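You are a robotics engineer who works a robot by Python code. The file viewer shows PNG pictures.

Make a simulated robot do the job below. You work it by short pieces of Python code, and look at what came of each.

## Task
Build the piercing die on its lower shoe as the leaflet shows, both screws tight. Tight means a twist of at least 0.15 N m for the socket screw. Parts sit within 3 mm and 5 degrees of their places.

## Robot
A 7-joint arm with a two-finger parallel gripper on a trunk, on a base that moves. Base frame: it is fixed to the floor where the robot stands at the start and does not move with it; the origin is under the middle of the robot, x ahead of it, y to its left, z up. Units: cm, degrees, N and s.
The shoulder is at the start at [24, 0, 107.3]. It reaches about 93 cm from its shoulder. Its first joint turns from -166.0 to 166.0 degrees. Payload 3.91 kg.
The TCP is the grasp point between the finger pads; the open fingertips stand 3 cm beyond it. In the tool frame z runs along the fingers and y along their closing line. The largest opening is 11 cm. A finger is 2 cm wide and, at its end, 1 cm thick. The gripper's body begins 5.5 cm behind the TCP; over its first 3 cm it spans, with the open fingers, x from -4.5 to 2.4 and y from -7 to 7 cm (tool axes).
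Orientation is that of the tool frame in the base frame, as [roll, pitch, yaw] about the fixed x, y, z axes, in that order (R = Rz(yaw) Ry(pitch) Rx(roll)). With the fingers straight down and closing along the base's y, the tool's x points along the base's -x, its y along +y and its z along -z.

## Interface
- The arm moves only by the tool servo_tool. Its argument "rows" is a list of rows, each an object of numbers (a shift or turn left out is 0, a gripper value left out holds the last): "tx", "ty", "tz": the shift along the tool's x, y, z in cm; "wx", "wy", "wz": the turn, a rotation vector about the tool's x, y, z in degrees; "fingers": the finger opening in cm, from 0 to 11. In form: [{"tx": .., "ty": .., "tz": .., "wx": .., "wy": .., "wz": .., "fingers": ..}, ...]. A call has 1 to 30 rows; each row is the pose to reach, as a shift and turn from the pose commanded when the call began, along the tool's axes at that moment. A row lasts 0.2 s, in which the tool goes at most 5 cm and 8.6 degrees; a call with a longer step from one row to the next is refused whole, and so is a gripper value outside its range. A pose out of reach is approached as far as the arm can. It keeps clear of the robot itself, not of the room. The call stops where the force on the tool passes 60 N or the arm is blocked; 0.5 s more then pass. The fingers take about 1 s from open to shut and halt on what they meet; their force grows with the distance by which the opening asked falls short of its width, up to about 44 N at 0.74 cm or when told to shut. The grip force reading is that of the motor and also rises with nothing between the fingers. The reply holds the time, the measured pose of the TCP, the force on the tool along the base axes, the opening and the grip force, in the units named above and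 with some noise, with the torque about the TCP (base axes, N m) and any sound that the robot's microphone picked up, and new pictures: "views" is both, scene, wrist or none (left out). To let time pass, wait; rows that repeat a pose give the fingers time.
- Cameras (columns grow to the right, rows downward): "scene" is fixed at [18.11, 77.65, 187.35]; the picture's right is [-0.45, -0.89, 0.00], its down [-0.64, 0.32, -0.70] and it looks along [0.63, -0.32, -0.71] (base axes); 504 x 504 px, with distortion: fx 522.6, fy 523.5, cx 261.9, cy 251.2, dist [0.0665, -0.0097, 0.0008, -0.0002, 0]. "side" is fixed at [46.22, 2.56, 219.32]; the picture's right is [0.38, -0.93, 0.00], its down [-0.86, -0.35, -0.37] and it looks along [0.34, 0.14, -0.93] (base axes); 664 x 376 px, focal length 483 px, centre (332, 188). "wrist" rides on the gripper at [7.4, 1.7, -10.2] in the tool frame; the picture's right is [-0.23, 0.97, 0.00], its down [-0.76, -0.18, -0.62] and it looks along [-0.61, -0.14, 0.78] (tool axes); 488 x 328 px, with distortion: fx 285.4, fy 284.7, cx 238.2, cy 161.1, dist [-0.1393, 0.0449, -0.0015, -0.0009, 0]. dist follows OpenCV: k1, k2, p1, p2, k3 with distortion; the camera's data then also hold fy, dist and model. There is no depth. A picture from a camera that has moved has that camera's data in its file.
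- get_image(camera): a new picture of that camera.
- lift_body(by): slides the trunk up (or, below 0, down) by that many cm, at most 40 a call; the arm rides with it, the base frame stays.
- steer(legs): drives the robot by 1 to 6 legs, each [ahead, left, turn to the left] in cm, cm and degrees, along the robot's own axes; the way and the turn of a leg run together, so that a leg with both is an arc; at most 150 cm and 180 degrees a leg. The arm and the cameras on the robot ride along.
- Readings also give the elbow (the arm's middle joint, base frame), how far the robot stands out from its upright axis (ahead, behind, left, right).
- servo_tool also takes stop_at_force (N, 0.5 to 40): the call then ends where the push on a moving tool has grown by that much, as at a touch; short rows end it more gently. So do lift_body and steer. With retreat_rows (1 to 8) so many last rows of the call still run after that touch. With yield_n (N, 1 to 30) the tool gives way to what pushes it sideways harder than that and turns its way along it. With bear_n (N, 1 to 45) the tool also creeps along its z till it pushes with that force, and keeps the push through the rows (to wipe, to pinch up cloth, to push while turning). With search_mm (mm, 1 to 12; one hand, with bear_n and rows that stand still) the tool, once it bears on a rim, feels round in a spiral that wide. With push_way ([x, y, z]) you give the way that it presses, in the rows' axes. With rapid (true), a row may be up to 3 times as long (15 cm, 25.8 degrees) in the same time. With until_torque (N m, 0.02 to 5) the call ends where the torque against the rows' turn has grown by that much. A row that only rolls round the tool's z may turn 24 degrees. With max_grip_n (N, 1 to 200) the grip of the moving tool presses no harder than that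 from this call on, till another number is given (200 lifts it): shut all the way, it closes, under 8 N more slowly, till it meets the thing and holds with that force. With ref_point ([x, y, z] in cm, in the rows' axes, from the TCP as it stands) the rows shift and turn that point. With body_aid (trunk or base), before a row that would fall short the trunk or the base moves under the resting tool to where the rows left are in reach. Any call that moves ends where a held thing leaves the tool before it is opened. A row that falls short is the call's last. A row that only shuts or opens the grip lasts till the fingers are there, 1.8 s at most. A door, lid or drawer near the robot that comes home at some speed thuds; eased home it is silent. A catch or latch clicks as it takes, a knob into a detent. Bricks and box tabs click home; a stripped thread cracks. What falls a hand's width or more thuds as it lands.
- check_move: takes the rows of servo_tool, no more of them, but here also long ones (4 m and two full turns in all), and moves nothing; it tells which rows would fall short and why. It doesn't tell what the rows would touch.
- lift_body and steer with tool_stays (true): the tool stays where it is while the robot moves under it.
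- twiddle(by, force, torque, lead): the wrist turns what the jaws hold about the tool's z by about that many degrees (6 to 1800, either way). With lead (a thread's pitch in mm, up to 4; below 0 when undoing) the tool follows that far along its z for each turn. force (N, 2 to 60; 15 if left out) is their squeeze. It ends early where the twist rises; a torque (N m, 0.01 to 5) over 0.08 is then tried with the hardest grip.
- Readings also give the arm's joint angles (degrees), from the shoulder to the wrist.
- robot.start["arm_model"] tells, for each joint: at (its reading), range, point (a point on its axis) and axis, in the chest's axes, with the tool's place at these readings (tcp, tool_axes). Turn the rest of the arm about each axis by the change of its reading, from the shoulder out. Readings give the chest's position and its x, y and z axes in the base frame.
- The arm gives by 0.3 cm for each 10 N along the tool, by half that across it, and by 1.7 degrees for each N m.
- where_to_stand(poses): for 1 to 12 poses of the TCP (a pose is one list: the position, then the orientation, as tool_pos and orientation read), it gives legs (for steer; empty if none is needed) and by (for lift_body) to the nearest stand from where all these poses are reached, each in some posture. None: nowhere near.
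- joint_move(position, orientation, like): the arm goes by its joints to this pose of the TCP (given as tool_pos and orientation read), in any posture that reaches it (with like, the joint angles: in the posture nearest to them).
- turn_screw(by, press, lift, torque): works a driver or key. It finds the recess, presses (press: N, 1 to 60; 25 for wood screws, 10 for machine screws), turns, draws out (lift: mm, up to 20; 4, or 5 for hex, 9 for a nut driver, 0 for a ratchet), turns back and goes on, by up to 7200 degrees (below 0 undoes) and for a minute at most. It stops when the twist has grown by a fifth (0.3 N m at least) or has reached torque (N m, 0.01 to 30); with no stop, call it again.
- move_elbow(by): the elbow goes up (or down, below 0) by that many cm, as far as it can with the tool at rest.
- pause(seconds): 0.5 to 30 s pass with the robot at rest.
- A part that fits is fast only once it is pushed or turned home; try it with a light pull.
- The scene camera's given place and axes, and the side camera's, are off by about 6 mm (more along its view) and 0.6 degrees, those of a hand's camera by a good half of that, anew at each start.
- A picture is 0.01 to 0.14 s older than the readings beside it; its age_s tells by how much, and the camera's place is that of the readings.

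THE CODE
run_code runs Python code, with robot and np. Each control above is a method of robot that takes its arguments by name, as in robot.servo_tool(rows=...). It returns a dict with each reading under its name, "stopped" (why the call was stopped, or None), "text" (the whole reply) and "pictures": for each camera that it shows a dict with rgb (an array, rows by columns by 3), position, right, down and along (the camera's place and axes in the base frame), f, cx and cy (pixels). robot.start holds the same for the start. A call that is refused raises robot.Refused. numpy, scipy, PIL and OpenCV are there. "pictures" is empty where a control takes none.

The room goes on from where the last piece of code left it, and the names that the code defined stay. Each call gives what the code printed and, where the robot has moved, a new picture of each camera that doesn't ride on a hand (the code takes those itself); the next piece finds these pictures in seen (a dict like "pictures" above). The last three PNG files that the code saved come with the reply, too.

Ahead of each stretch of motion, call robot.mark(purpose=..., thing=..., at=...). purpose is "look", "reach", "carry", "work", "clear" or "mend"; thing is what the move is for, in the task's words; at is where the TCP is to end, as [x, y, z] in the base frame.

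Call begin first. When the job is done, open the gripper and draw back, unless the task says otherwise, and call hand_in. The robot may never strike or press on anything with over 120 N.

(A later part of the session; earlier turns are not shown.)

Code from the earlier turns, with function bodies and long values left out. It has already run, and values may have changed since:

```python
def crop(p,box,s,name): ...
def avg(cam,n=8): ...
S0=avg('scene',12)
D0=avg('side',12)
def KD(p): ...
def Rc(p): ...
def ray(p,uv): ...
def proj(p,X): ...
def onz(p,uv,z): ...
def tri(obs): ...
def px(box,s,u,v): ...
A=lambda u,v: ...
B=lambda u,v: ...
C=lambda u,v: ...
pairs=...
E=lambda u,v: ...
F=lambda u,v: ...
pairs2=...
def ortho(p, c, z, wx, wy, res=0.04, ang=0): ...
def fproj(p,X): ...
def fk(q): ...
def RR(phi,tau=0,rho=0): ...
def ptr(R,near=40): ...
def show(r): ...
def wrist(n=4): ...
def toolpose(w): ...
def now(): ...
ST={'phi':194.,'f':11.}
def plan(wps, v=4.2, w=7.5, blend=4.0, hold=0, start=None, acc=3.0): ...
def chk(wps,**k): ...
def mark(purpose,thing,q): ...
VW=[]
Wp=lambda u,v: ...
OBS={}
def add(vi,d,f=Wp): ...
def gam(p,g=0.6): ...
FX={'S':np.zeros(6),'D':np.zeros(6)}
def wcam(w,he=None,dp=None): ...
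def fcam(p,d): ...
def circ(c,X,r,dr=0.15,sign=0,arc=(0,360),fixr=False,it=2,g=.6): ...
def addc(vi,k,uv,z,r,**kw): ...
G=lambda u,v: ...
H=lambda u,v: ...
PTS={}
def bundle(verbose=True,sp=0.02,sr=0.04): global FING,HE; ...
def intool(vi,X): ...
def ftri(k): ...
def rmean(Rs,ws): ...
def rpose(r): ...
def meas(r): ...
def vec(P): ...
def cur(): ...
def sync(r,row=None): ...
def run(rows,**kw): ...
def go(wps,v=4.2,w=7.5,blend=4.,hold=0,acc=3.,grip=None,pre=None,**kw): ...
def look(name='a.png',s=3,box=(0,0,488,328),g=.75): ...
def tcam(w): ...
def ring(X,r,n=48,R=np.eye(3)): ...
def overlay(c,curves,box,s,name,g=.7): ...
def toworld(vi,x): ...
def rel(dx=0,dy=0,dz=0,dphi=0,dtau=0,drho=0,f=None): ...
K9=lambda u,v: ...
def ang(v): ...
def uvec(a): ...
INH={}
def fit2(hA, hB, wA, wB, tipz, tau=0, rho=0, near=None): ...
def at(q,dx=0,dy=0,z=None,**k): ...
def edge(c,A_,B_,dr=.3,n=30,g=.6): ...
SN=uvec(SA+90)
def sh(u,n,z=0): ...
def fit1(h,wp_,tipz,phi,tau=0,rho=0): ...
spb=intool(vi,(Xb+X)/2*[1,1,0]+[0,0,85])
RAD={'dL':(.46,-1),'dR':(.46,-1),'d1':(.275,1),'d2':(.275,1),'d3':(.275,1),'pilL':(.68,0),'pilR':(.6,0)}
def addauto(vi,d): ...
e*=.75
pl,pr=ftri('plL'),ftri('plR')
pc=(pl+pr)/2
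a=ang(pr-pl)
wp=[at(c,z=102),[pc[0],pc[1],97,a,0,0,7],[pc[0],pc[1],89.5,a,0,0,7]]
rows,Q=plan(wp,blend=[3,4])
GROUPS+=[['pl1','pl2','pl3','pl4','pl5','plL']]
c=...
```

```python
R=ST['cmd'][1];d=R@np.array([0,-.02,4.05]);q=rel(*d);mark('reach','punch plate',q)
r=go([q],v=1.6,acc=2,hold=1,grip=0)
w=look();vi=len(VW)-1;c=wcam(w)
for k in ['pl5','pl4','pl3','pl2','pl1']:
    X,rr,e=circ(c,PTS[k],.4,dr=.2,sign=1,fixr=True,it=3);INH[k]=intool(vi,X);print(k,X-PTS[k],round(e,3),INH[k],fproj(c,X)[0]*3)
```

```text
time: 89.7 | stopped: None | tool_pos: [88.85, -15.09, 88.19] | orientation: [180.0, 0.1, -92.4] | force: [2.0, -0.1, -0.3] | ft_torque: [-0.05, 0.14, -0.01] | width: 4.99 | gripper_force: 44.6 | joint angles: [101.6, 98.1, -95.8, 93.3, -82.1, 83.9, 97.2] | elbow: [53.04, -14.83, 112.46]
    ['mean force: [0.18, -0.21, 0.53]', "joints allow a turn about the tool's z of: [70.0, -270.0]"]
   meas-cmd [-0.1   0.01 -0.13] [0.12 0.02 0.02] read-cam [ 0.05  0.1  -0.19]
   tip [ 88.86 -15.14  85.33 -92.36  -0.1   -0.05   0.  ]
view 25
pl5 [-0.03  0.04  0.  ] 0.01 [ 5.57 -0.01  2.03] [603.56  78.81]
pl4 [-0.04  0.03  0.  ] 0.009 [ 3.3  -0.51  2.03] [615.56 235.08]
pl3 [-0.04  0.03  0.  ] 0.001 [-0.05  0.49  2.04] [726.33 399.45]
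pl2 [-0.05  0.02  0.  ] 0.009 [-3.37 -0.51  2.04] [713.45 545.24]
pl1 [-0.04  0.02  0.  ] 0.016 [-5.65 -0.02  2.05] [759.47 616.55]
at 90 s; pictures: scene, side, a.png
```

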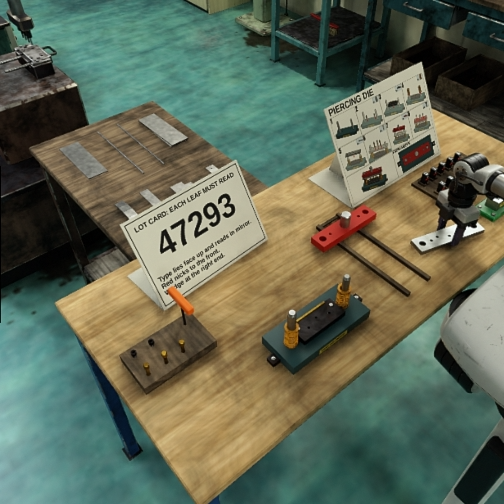

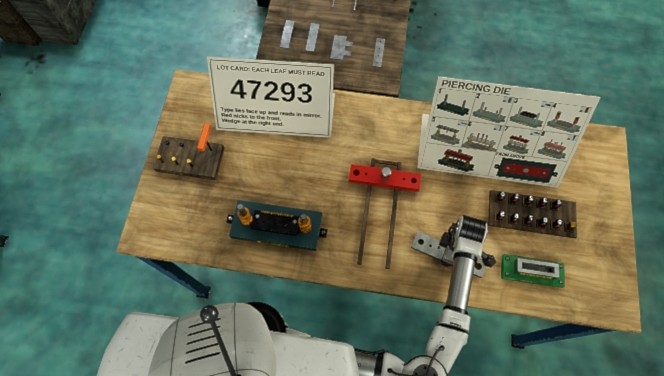

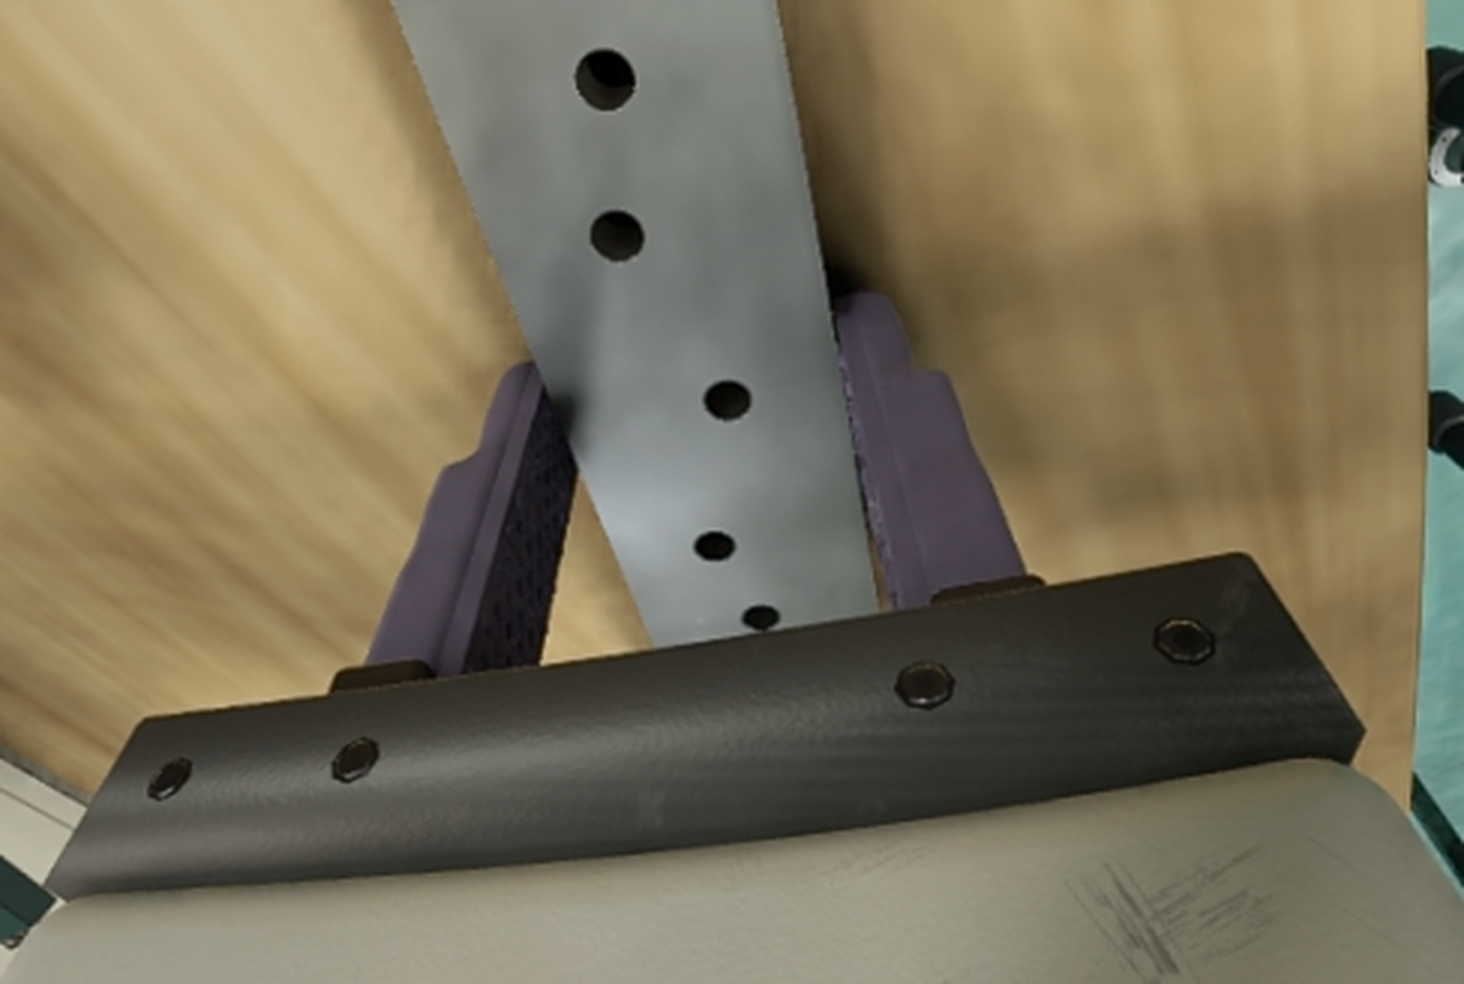

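```python
hB=np.array([8.46,-.01,3.4]);hS=np.array([-8.54,-.02,3.4])
q=fit2(hS,hB,PTS['pilR'],PTS['pilL'],99.9,-.1,0,near=103);print(q);c=cur()
mark('carry','punch plate',at(q,z=94))
wp=[at(c,z=91.5,phi=c[3]+3),[85.5,0,101.5,-20,0,0,0],at(q,z=102),q]
rows,Q=plan(wp,w=8.3,blend=[2.5,5,1.2],acc=2.5);print(len(rows));print(Q[:,:4])
print(robot.check_move(rows=rows)['text'])
```

```text
[ 78.28  33.48  99.9  103.36  -0.1    0.     0.  ]
27
[[ 88.9  -15.14  86.55 -91.8 ]
 [ 88.9  -15.13  89.38 -90.35]
 [ 88.58 -13.74  92.35 -82.98]
 [ 88.18 -11.95  93.61 -74.74]
 [ 87.78 -10.15  94.8  -66.51]
 [ 87.38  -8.35  95.98 -58.27]
 [ 86.97  -6.56  97.17 -50.03]
 [ 86.57  -4.76  98.36 -41.79]
 [ 86.16  -2.94  99.5  -33.56]
 [ 85.74  -1.04 100.4  -25.32]
 [ 85.3    0.96 101.06 -17.08]
 [ 84.84   3.06 101.45  -8.84]
 [ 84.37   5.26 101.58  -0.61]
 [ 83.88   7.5  101.61   7.63]
 [ 83.4    9.73 101.65  15.87]
 [ 82.92  11.97 101.68  24.11]
 [ 82.44  14.21 101.71  32.35]
 [ 81.96  16.44 101.75  40.58]
 [ 81.47  18.68 101.78  48.82]
 [ 80.99  20.91 101.81  57.06]
 [ 80.51  23.15 101.85  65.3 ]
 [ 80.03  25.38 101.88  73.53]
 [ 79.55  27.62 101.91  81.77]
 [ 79.06  29.85 101.95  90.01]
 [ 78.58  32.09 101.98  98.25]
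 [ 78.28  33.47 101.07 103.35]
 [ 78.28  33.48  99.9  103.36]]
would fall short: row 24, 25, 26, 27 (row 24: the arm would meet the robot's body; short by 1.1 cm and 171.0 degrees; another posture of the arm reaches the last pose; with body_aid the robot looks for a place from which the rows are in reach)
at 90 s; pictures: scene, side
```

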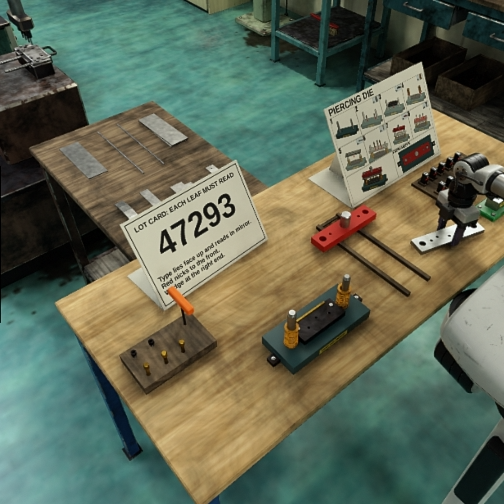

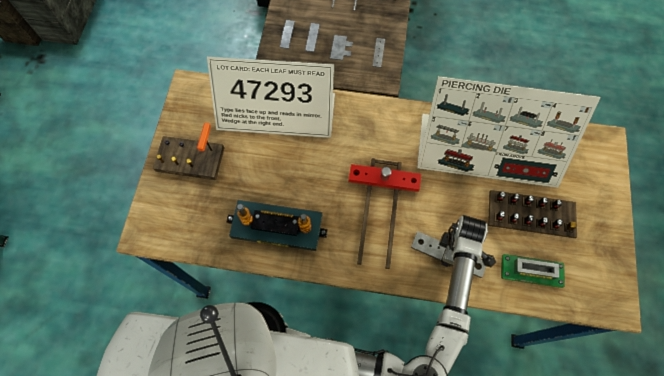

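```python
_plan=plan
def plan(*a,**k):
    rows,Q=_plan(*a,**k);prev=np.zeros(3)
    for x in rows:
        rv=np.array([x['wx'],x['wy'],x['wz']]);n=np.linalg.norm(rv)
        if n>90 and rv@prev<0: rv=rv*(1-360/n);x['wx'],x['wy'],x['wz']=[round(float(t),4) for t in rv]
        prev=rv
    return rows,Q
rows,Q=plan(wp,w=8.3,blend=[2.5,5,1.2],acc=2.5);print(rows[-6:])
print(robot.check_move(rows=rows)['text'])
```

```text
[{'tx': -40.1386, 'ty': 10.5489, 'tz': -16.4732, 'wx': -0.1426, 'wy': 0.039, 'wz': -165.9014}, {'tx': -42.3527, 'ty': 11.1234, 'tz': -16.5052, 'wx': -0.1634, 'wy': 0.0458, 'wz': -174.139}, {'tx': -44.5668, 'ty': 11.698, 'tz': -16.5372, 'wx': -0.1855, 'wy': 0.0545, 'wz': -182.3766}, {'tx': -46.7808, 'ty': 12.2727, 'tz': -16.5693, 'wx': -0.209, 'wy': 0.0655, 'wz': -190.6142}, {'tx': -48.1509, 'ty': 12.628, 'tz': -15.6562, 'wx': -0.2242, 'wy': 0.0736, 'wz': -195.714}, {'tx': -48.1552, 'ty': 12.6285, 'tz': -14.4892, 'wx': -0.2242, 'wy': 0.0736, 'wz': -195.7318}]
every row is in reach
at 90 s; pictures: scene, side
```

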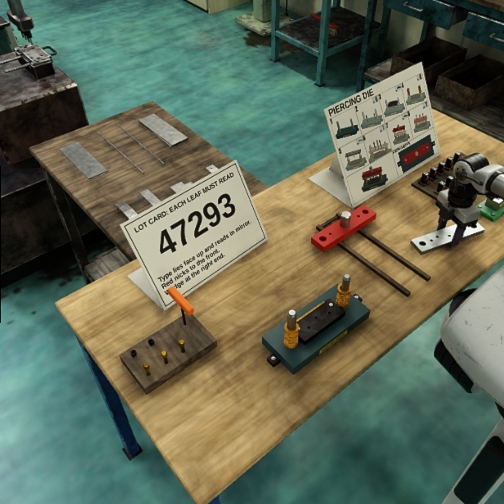

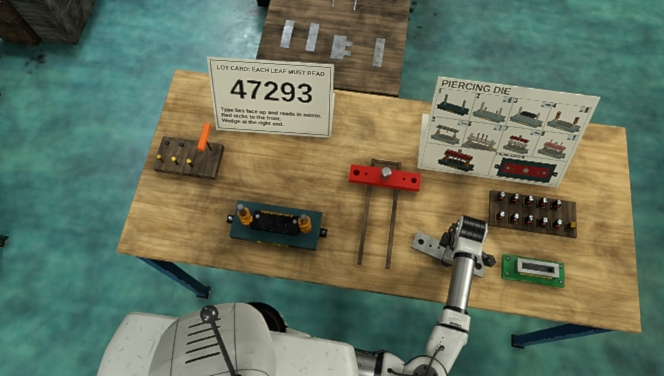

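```python
r=go(wp,w=8.3,blend=[2.5,5,1.2],acc=2.5,hold=1)
w=look();vi=len(VW)-1;print(toworld(vi,hB),PTS['pilL'],toworld(vi,hS),PTS['pilR'])
crop(avg('scene'),(260,230,380,370),8,'b.png')
```

```text
time: 95.6 | stopped: None | tool_pos: [78.29, 33.47, 102.74] | orientation: [179.9, 0.2, 103.5] | force: [-0.7, 0.2, -10.0] | ft_torque: [-0.03, 0.03, -0.02] | width: 4.99 | gripper_force: 44.0 | joint angles: [60.4, 104.0, -67.7, 130.7, -64.9, 97.1, -14.9] | elbow: [74.07, -1.72, 117.35]
    ["joints allow a turn about the tool's z of: [100.0, -160.0]"]
   meas-cmd [-0.05 -0.06 -0.09] [-0.1  -0.07  0.17] read-cam [ 0.12  0.09 -0.13]
   tip [ 78.25  33.44  99.84 103.5   -0.19  -0.03   0.  ]
view 26
[76.27 41.66 99.41] [76.32 41.7  98.68] [80.23 25.13 99.47] [80.24 25.17 98.  ]
at 96 s; pictures: scene, side, a.png, b.png
```

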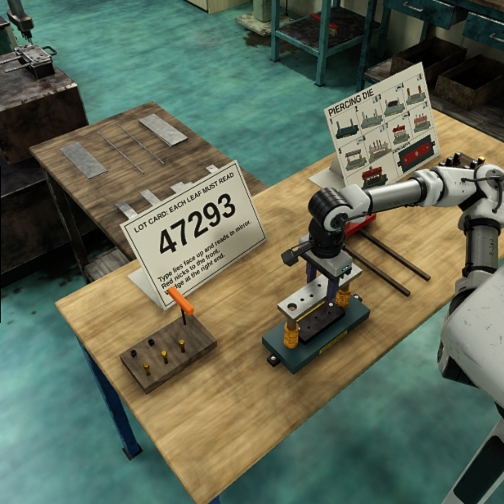

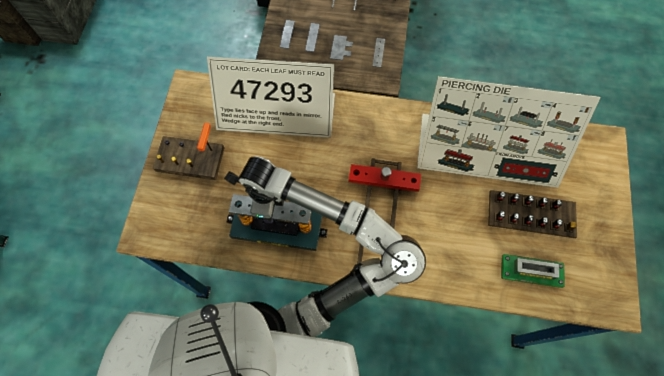

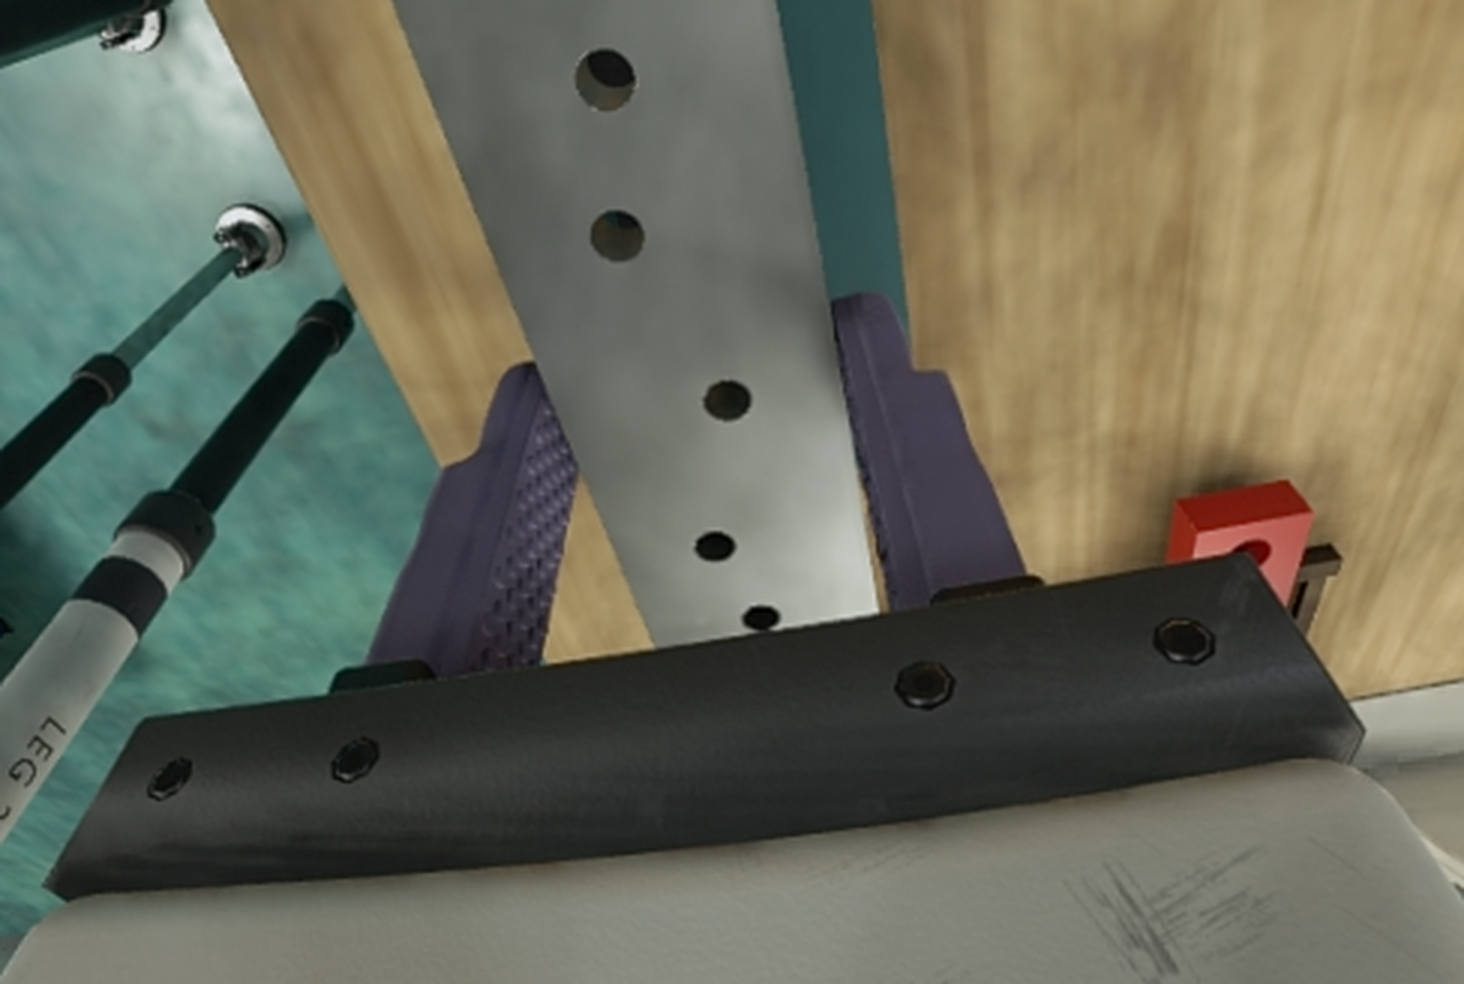

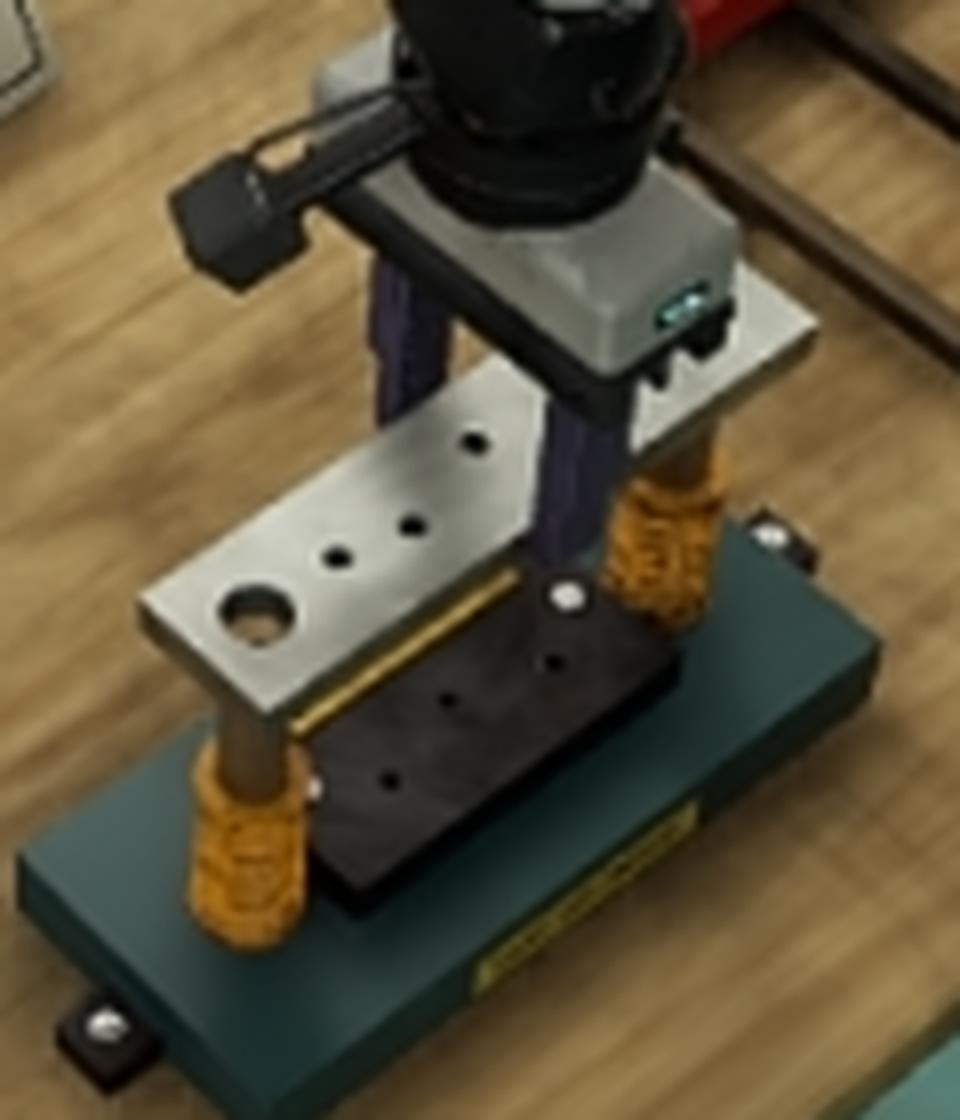

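```python
SC=(PTS['pilL']+PTS['pilR'])/2;SC[2]=PTS['holeL'][2]
ed=edge(wcam(VW[26]),sh(-3.5,5.46),sh(5,5.46));print(ed)
assert abs(ed[0])<.2
e=np.array([.02,.04,0])+SN*ed[0]*.6
r=go([rel(e[0],e[1],-.3,-.1),rel(e[0],e[1],-6.35,-.1)],v=.4,blend=.2,acc=2,stop_at_force=15)
w=look();vi=len(VW)-1;print(toworld(vi,hB),toworld(vi,hS))
crop(avg('scene'),(260,240,380,380),7,'b.png')
```

```text
(np.float64(-0.045), np.float64(0.12), np.float64(0.011))
time: 100.0 | stopped: stopped in row 18: the force on the tool changed by as much as was asked; the commanded pose now lies on the row's line, as far along as the tool got | tool_pos: [78.32, 33.42, 97.07] | orientation: [179.9, 0.2, 103.4] | force: [1.2, -2.7, -7.5] | ft_torque: [0.03, -0.01, 0.02] | width: 4.99 | gripper_force: 43.8 | joint angles: [60.6, 100.5, -75.6, 134.5, -72.6, 92.8, -13.7] | elbow: [74.71, -2.15, 114.58]
    ["joints allow a turn about the tool's z of: [190.0, -160.0]", "stopped in row 18: the force on the tool changed by as much as was asked; the commanded pose now lies on the row's line, as far along as the tool got"]
   tip [ 78.28  33.44  94.11 103.38  -0.24  -0.12   0.  ]
view 27
[76.31 41.67 93.68] [80.24 25.13 93.75]
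at 100 s; pictures: scene, side, a.png, b.png
```

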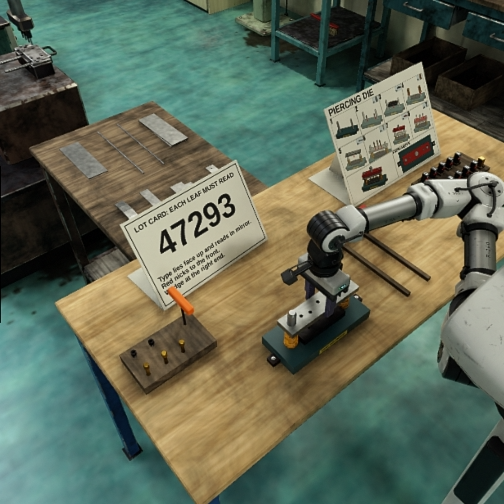

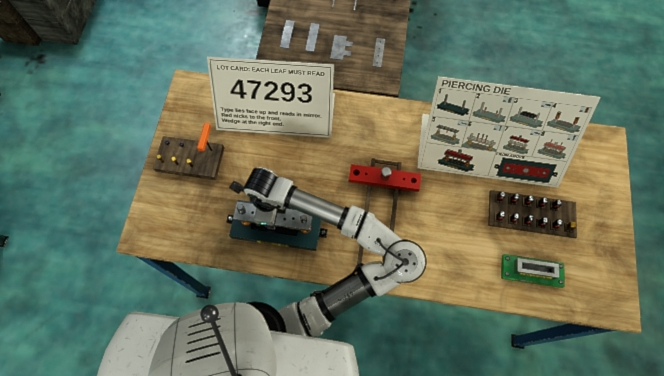

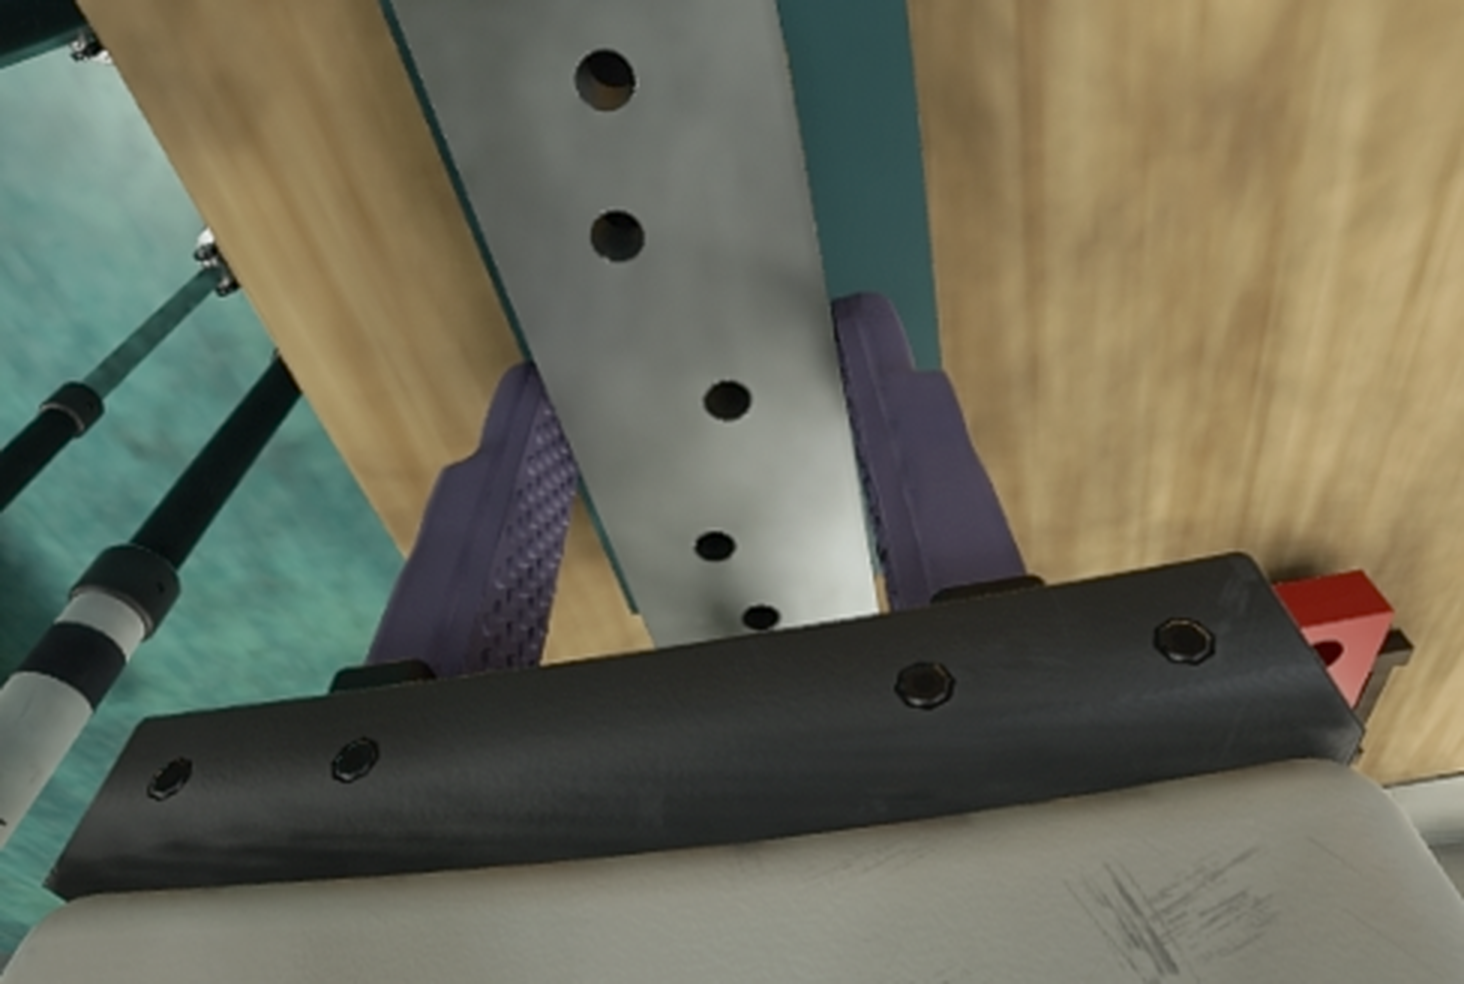

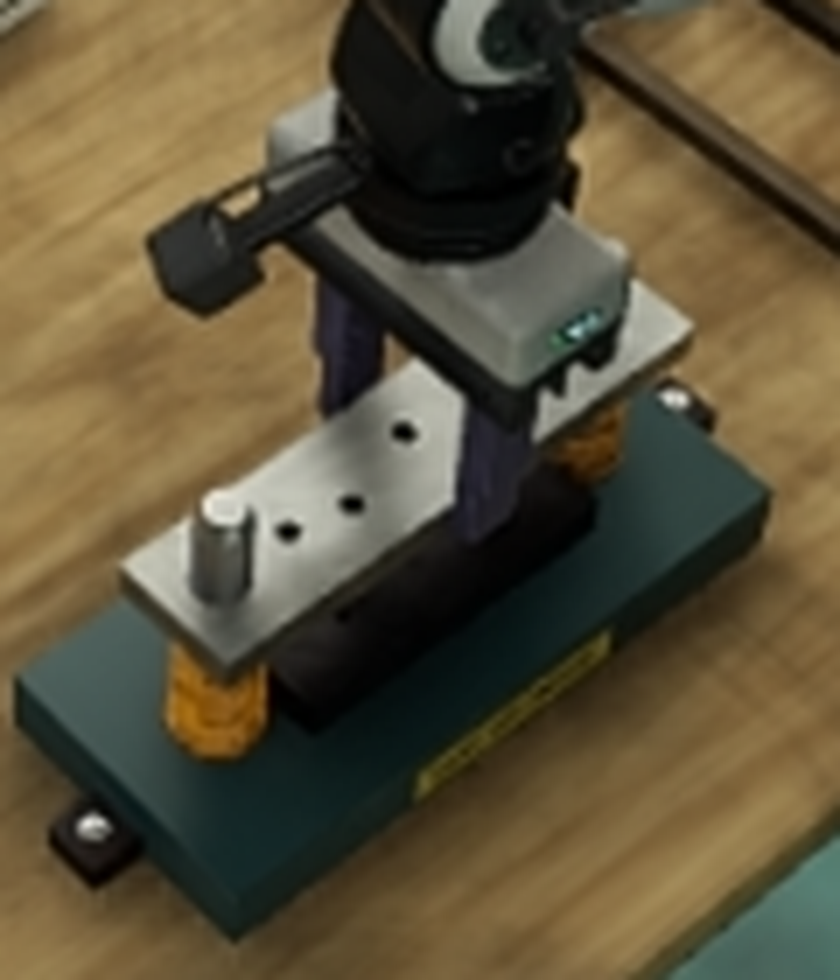

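```python
p1=ftri('p1');print(p1,ftri('p2'),ftri('p3'),ftri('keyB'),ftri('keyF'),ftri('keyhole'),ftri('s1'),ftri('s2'))
c=cur();mark('clear','punch plate',c)
run([{'tz':.1},{'tz':.1,'fingers':6.2}])
w=look('b.png');vi=len(VW)-1
for k,k2 in [('pl5','hsL'),('pl4','h1'),('pl3','h2'),('pl2','h3'),('pl1','hsR')]:
    X=toworld(vi,INH[k]);X[2]=95.02;addc(vi,k2,X,0,.4,sign=1,dr=.15,it=3)
mark('reach','punch',[p1[0],p1[1],90.3,103,0,0,3])
c=cur()
wp=[at(c,z=102),[p1[0]-1,p1[1]-8,102,103,0,0,3],[p1[0],p1[1],99,103,0,0,3],[p1[0],p1[1],93,103,0,0,3]]
wp=[at(c,z=102),[p1[0],p1[1],101,103,0,0,3],[p1[0],p1[1],93,103,0,0,3]]
chk(wp,blend=[3,4])
r=go(wp,blend=[3,4])
w=look()
```

```text
Traceback (most recent call last):
  File "code47", line 2, in <module>
    p1=ftri('p1');print(p1,ftri('p2'),ftri('p3'),ftri('keyB'),ftri('keyF'),ftri('keyhole'),ftri('s1'),ftri('s2'))
                                                                           ~~~~^^^^^^^^^^^
  File "code15", line 8, in ftri
    a,b=FOBS[k] if k in FOBS else pairs2[k]
                                  ~~~~~~^^^
KeyError: 'keyhole'
at 100 s; pictures: none, as the robot has not moved
```

```python
pairs2['keyhole']=pairs['keyhole']
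p1=ftri('p1');print(p1,ftri('p2'),ftri('p3'),ftri('keyB'),ftri('keyF'),ftri('keyhole'),ftri('s1'),ftri('s2'))
c=cur();mark('clear','punch plate',c)
run([{'fingers':6.2}])
w=look('b.png');vi=len(VW)-1
for k,k2 in [('pl5','hsL'),('pl4','h1'),('pl3','h2'),('pl2','h3'),('pl1','hsR')]:
    X=toworld(vi,INH[k]);X[2]=95.02;addc(vi,k2,X,0,.4,sign=1,dr=.15,it=3)
mark('reach','punch',[p1[0],p1[1],90.3,103,0,0,3])
c=cur()
wp=[at(c,z=103),[p1[0],p1[1],101,103,0,0,3],[p1[0],p1[1],93,103,0,0,3]]
chk(wp,blend=[3,4])
r=go(wp,blend=[3,4])
w=look()
```

```text
[83.18 73.13 91.07] [84.22 68.77 91.19] [85.33 64.38 91.08] [95.86 62.19 97.22] [88.49 60.39 96.36] [92.21 61.49 87.31] [89.03 74.49 88.89] [90.14 70.15 88.82]
time: 100.5 | stopped: None | tool_pos: [78.24, 33.56, 97.1] | orientation: [179.8, 0.2, 103.4] | force: [0.2, -0.3, -0.1] | ft_torque: [0.0, -0.01, 0.04] | width: 6.16 | gripper_force: 0.0 | joint angles: [60.5, 100.5, -75.6, 134.6, -72.6, 92.7, -13.6] | elbow: [74.38, -2.53, 114.83]
    ['mean force: [0.73, -0.88, -2.66]', "joints allow a turn about the tool's z of: [190.0, -160.0]"]
   meas-cmd [-0.09  0.07  0.04] [ 0.03 -0.03  0.05] read-cam [ 0.12  0.08 -0.11]
   tip [ 78.22  33.49  94.14 103.42  -0.22  -0.15   6.2 ]
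view 28
28 hsL [77.   38.78 95.02] r 0.419 e 0.001 moved [ 0.09 -0.12]
28 h1 [77.04 36.44 95.02] r 0.415 e 0.007 moved [ 0.09 -0.13]
28 h2 [78.79 33.41 95.02] r 0.405 e 0.001 moved [ 0.09 -0.15]
28 h3 [78.59 29.91 95.02] r 0.400 e 0.006 moved [ 0.09 -0.18]
28 hsR [79.6  27.81 95.02] r 0.382 e 0.009 moved [ 0.09 -0.17]
16 every row is in reach
time: 104.1 | stopped: None | tool_pos: [83.15, 73.15, 95.89] | orientation: [-179.8, -0.2, 103.0] | force: [-0.4, -0.2, 0.3] | ft_torque: [0.0, -0.01, -0.02] | width: 2.97 | gripper_force: 0.1 | joint angles: [-7.7, 103.2, -95.0, 67.8, -75.7, 90.3, -13.9] | elbow: [79.18, 37.16, 115.13]
    ["joints allow a turn about the tool's z of: [190.0, -160.0]"]
   meas-cmd [-0.01  0.02 -0.06] [0.11 0.18 0.  ] read-cam [-0.04 -0.01 -0.09]
   tip [ 83.16  73.15  92.96 103.     0.12   0.12   3.  ]
view 29
at 104 s; pictures: scene, side, b.png, a.png
```

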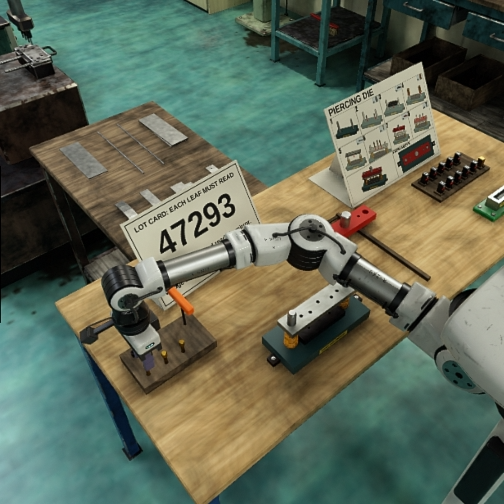

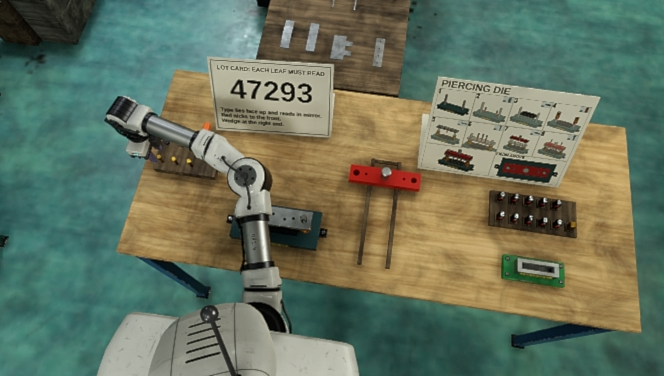

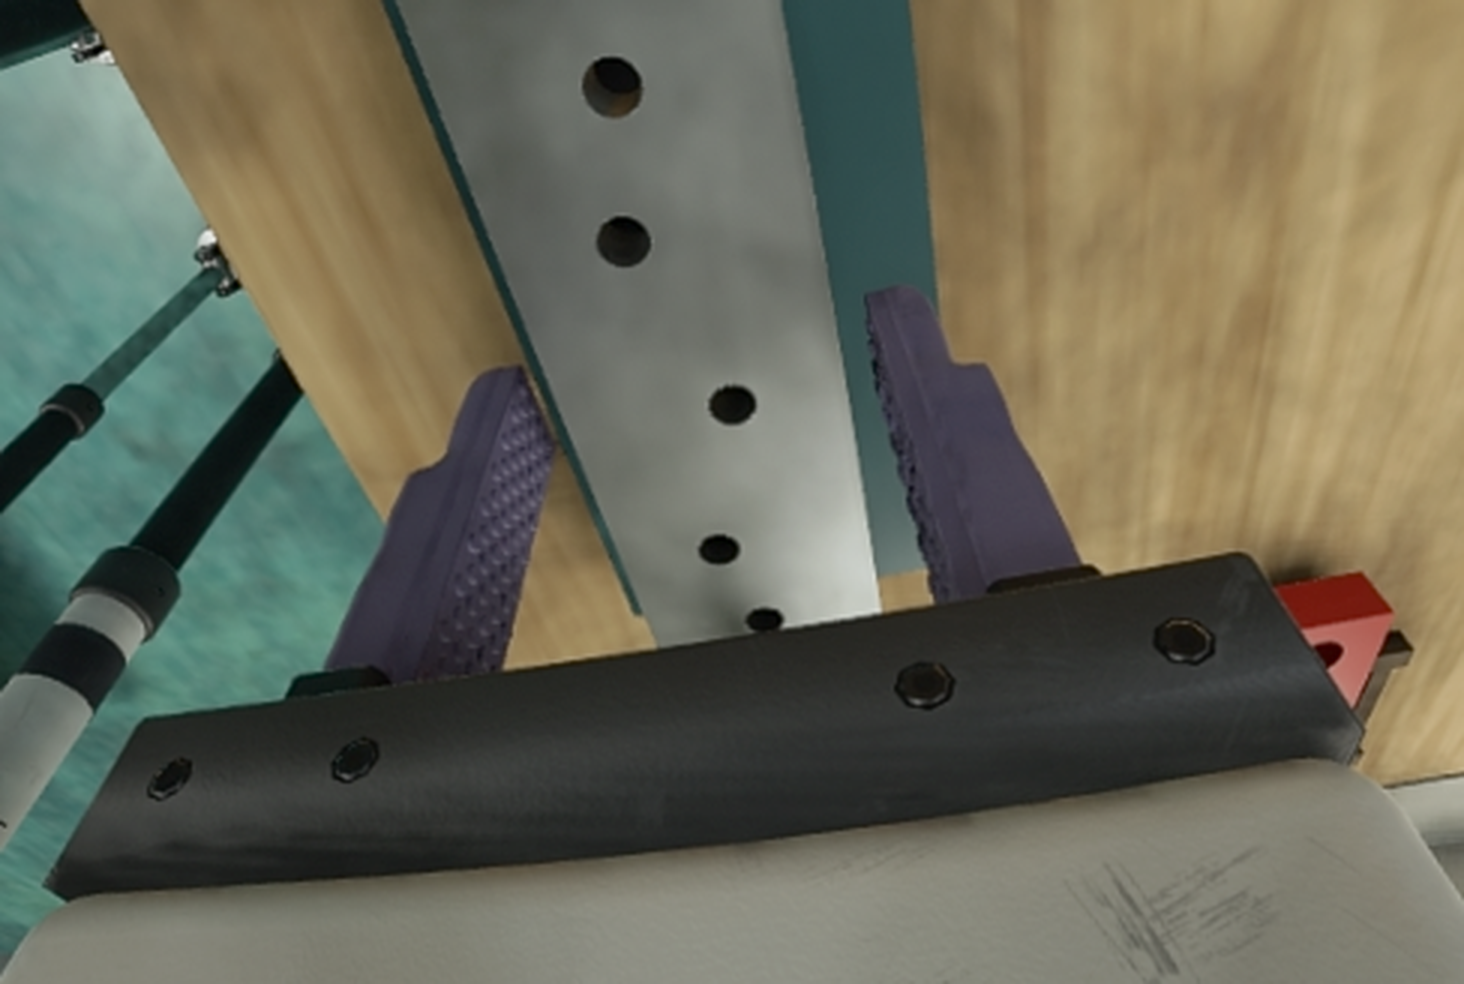

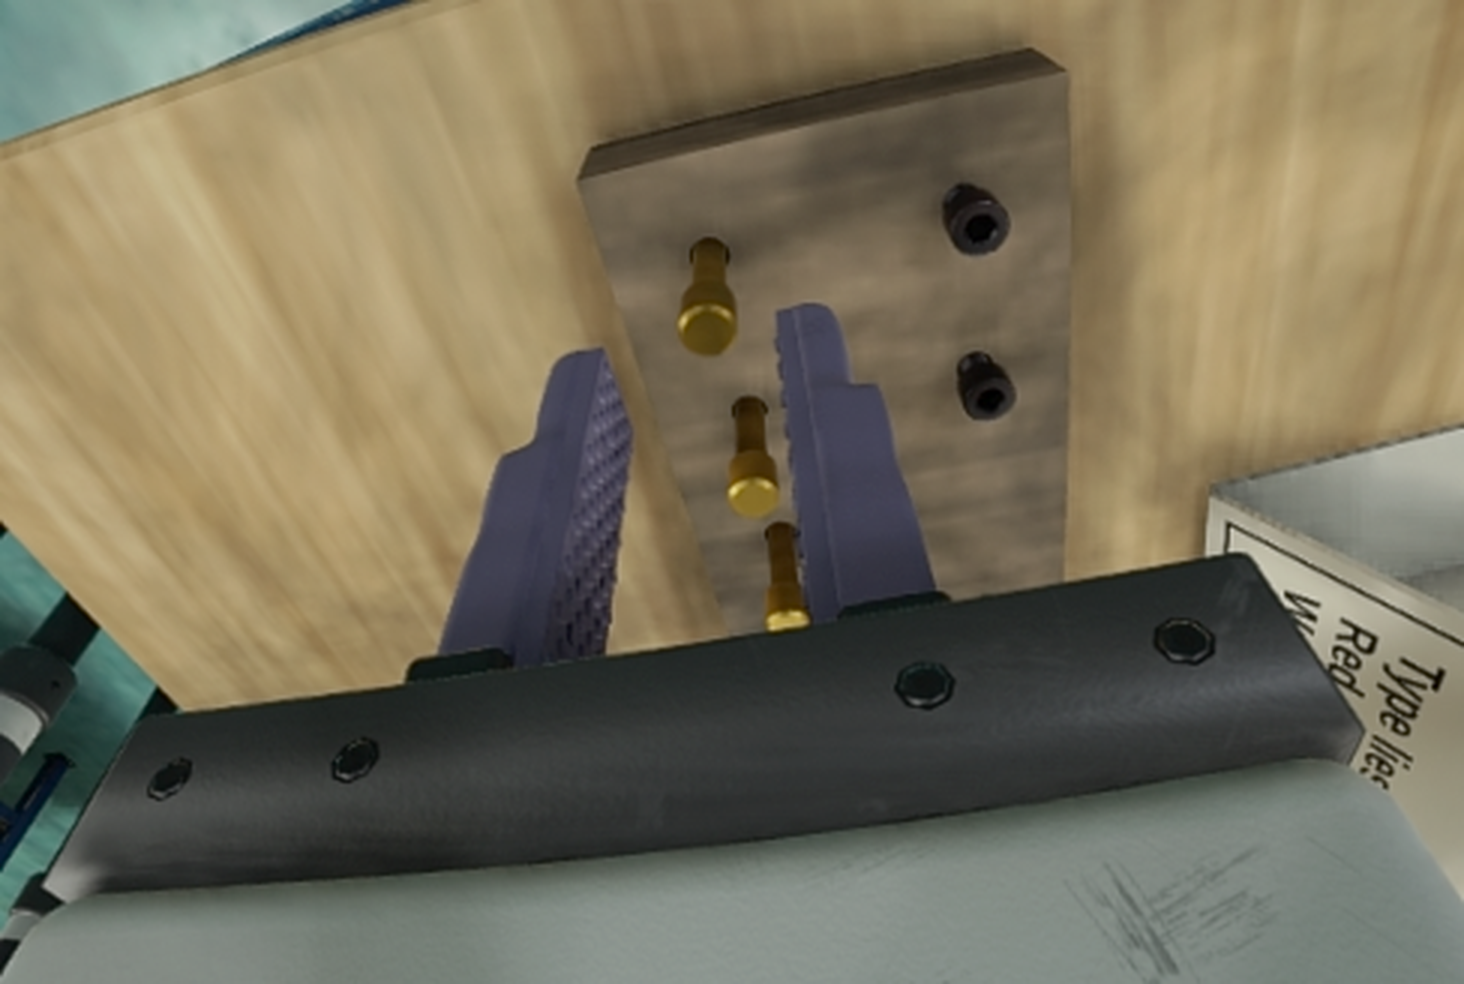

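```python
c=wcam(VW[29])
X=addc(29,'p1',Wp(707,329),91.1,.5,dr=.1)
addc(29,'p2',Wp(753,498),91.1,.5,dr=.1)
addc(29,'s1',Wp(980,229),88.85,.6,dr=.1,arc=(-200,20));addc(29,'s2',Wp(990,399),88.85,.6,dr=.1,arc=(-200,20))
Xh=addc(29,'p1h',Wp(710,255),87.2,.48,dr=.1,arc=(10,190),sign=1)
addc(29,'p2h',Wp(750,409),87.2,.48,dr=.1,arc=(10,190),sign=1)
add(29,{'rack1':(1070,71),'rack4':(578,180),'rack1b':(1032,46),'rack4b':(592,148)})
for k in ['rack1','rack4']:
    b=onz(c,OBS[k+'b'][0][1],84.95);o,v=ray(c,OBS[k][0][1]);t=((b-o)[:2]@v[:2])/(v[:2]@v[:2]);print(b,o+t*v)
overlay(c,[ring(X,.5),ring(X-[0,0,.1],.6),ring(X-[0,0,1.2],.6),ring(X*[1,1,0]+[0,0,87.2],.36),ring(Xh,.48)],(205,50,345,180),8,'a.png')
```

```text
29 p1 [83.27 73.09 91.1 ] r 0.590 e 0.009 moved [ 0.   -0.02]
29 p2 [84.32 68.71 91.1 ] r 0.594 e 0.012 moved [0.01 0.02]
29 s1 [89.16 74.47 88.85] r 0.667 e 0.007 moved [-0.02  0.05]
29 s2 [90.19 70.07 88.85] r 0.679 e 0.008 moved [-0.03  0.05]
29 p1h [83.28 72.99 87.2 ] r 0.485 e 0.010 moved [-0.02 -0.03]
29 p2h [84.32 68.55 87.2 ] r 0.479 e 0.005 moved [-0.03 -0.05]
[90.94 77.52 84.95] [90.94 77.52 87.61]
[80.34 74.94 84.95] [80.33 74.95 87.41]
at 104 s; pictures: a.png
```

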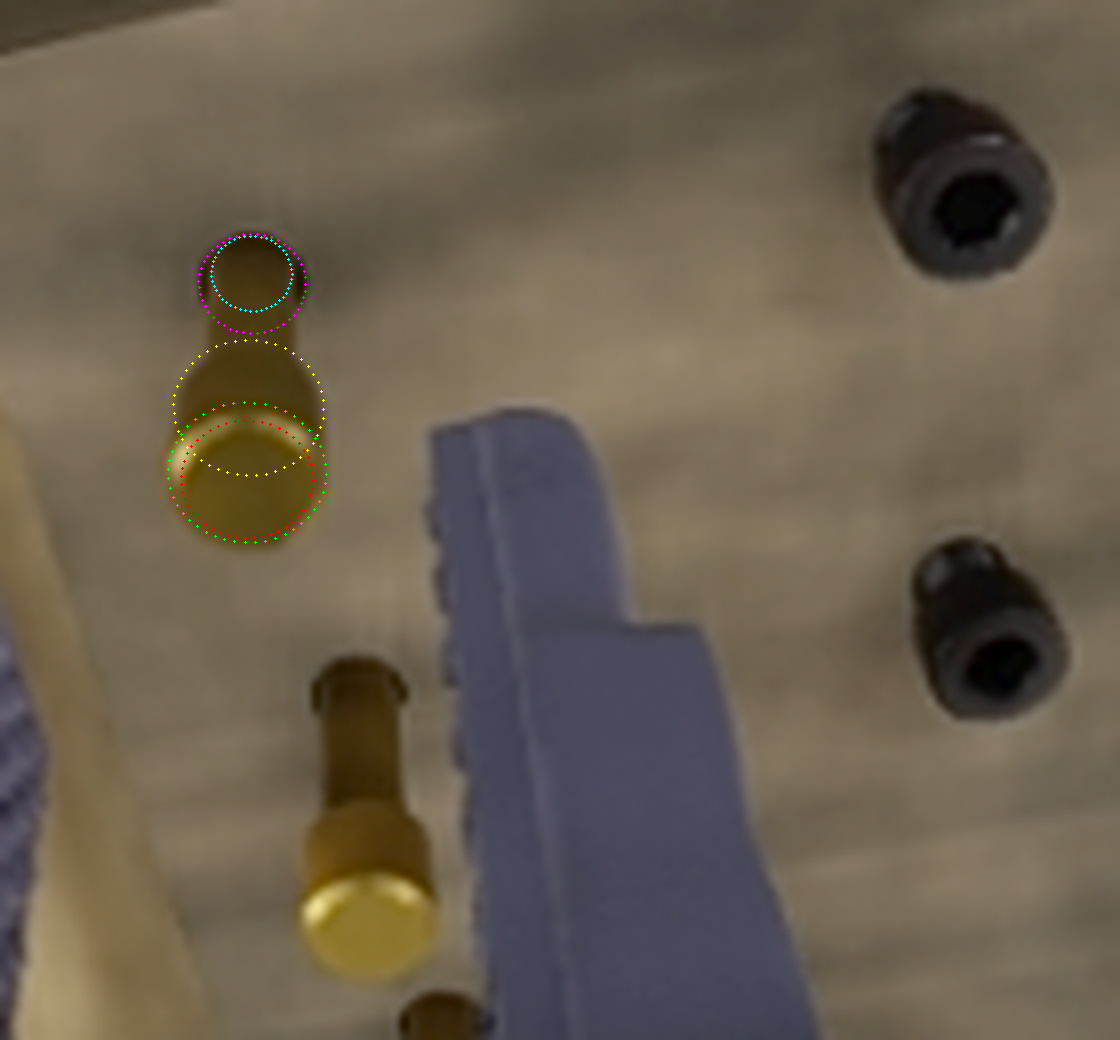

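```python
GROUPS+=[['p1','p2','p3'],['s1','s2'],['rack1','rack4']]
bundle(['p1','p2','s1','s2','rack1'],sp=.07,sr=.08)
x=intool(29,PTS['p1']);print(x);assert np.linalg.norm(x[:2])<.5
d=ST['cmd'][1]@(x-np.array([0,0,2.0]));q=rel(*d);mark('reach','punch',q)
r=go([rel(d[0],d[1],-1.2),q],v=1.5,blend=.6,acc=2,hold=1,grip=0)
w=look('b.png');vi=len(VW)-1;c=wcam(w)
X,rr,e=circ(c,PTS['p1'],.59,dr=.15,fixr=True);print(X,e,intool(vi,X))
overlay(c,[ring(X,.5),ring(X-[0,0,.1],.6),ring(X-[0,0,1.2],.6),ring(X*[1,1,0]+[0,0,87.45],.375)],(190,80,290,160),10,'a.png')
```

```text
HE [ 0.65  0.38 -0.49  0.04 -0.08 -0.14] sd [0.04 0.03 0.09 0.08 0.11 0.08] fing [0.96 3.04 0.07]
{'S': array([-0.69,  0.23,  0.72,  0.41,  0.2 ,  0.27]), 'D': array([-0.28,  0.13,  0.13,  0.11,  0.01, -0.04])}
{'prior': 0.54, 'fing': 0.48, 0: 1.11, 1: 0.34, 2: 0.28, 4: 0.21, 6: 0.1, 7: 0.54, 9: 0.06, 11: 0.29, 14: 0.2, 15: 0.04, 17: 0.39, 20: 0.07, 22: 0.42, 24: 0.11, 29: 0.27, 'S': 0.49, 'D': 0.67, 'g': 0.18}
p1 [83.22 73.13 91.14] [0.05 0.05 0.11] 1
p2 [84.27 68.77 91.15] [0.05 0.05 0.11] 1
s1 [89.08 74.51 88.93] [0.06 0.05 0.12] 1
s2 [90.11 70.14 88.93] [0.06 0.06 0.12] 1
rack1 [91.   77.46 87.27] [0.09 0.06 0.16] 1
dp rms [0.04 0.03 0.06 0.01 0.01 0.02]
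[-0.04  0.1   4.78]
time: 105.9 | stopped: None | tool_pos: [83.43, 73.18, 93.17] | orientation: [-179.8, -0.2, 103.0] | force: [0.8, 0.9, 0.6] | ft_torque: [-0.04, 0.02, -0.02] | width: 1.06 | gripper_force: 43.9 | joint angles: [-7.5, 101.2, -96.3, 68.5, -77.1, 88.1, -13.8] | elbow: [79.46, 37.06, 113.68]
    ['mean force: [0.07, -0.19, 0.03]', "joints allow a turn about the tool's z of: [190.0, -160.0]"]
   meas-cmd [0.11 0.05 0.01] [0.16 0.2  0.  ] read-cam [ 0.08  0.02 -0.09]
   tip [ 83.34  73.16  90.21 103.     0.19   0.15   0.  ]
view 30
[83.36 73.15 91.14] 0.04218910009363286 [-0.01  0.01  2.07]
at 106 s; pictures: scene, side, b.png, a.png
```

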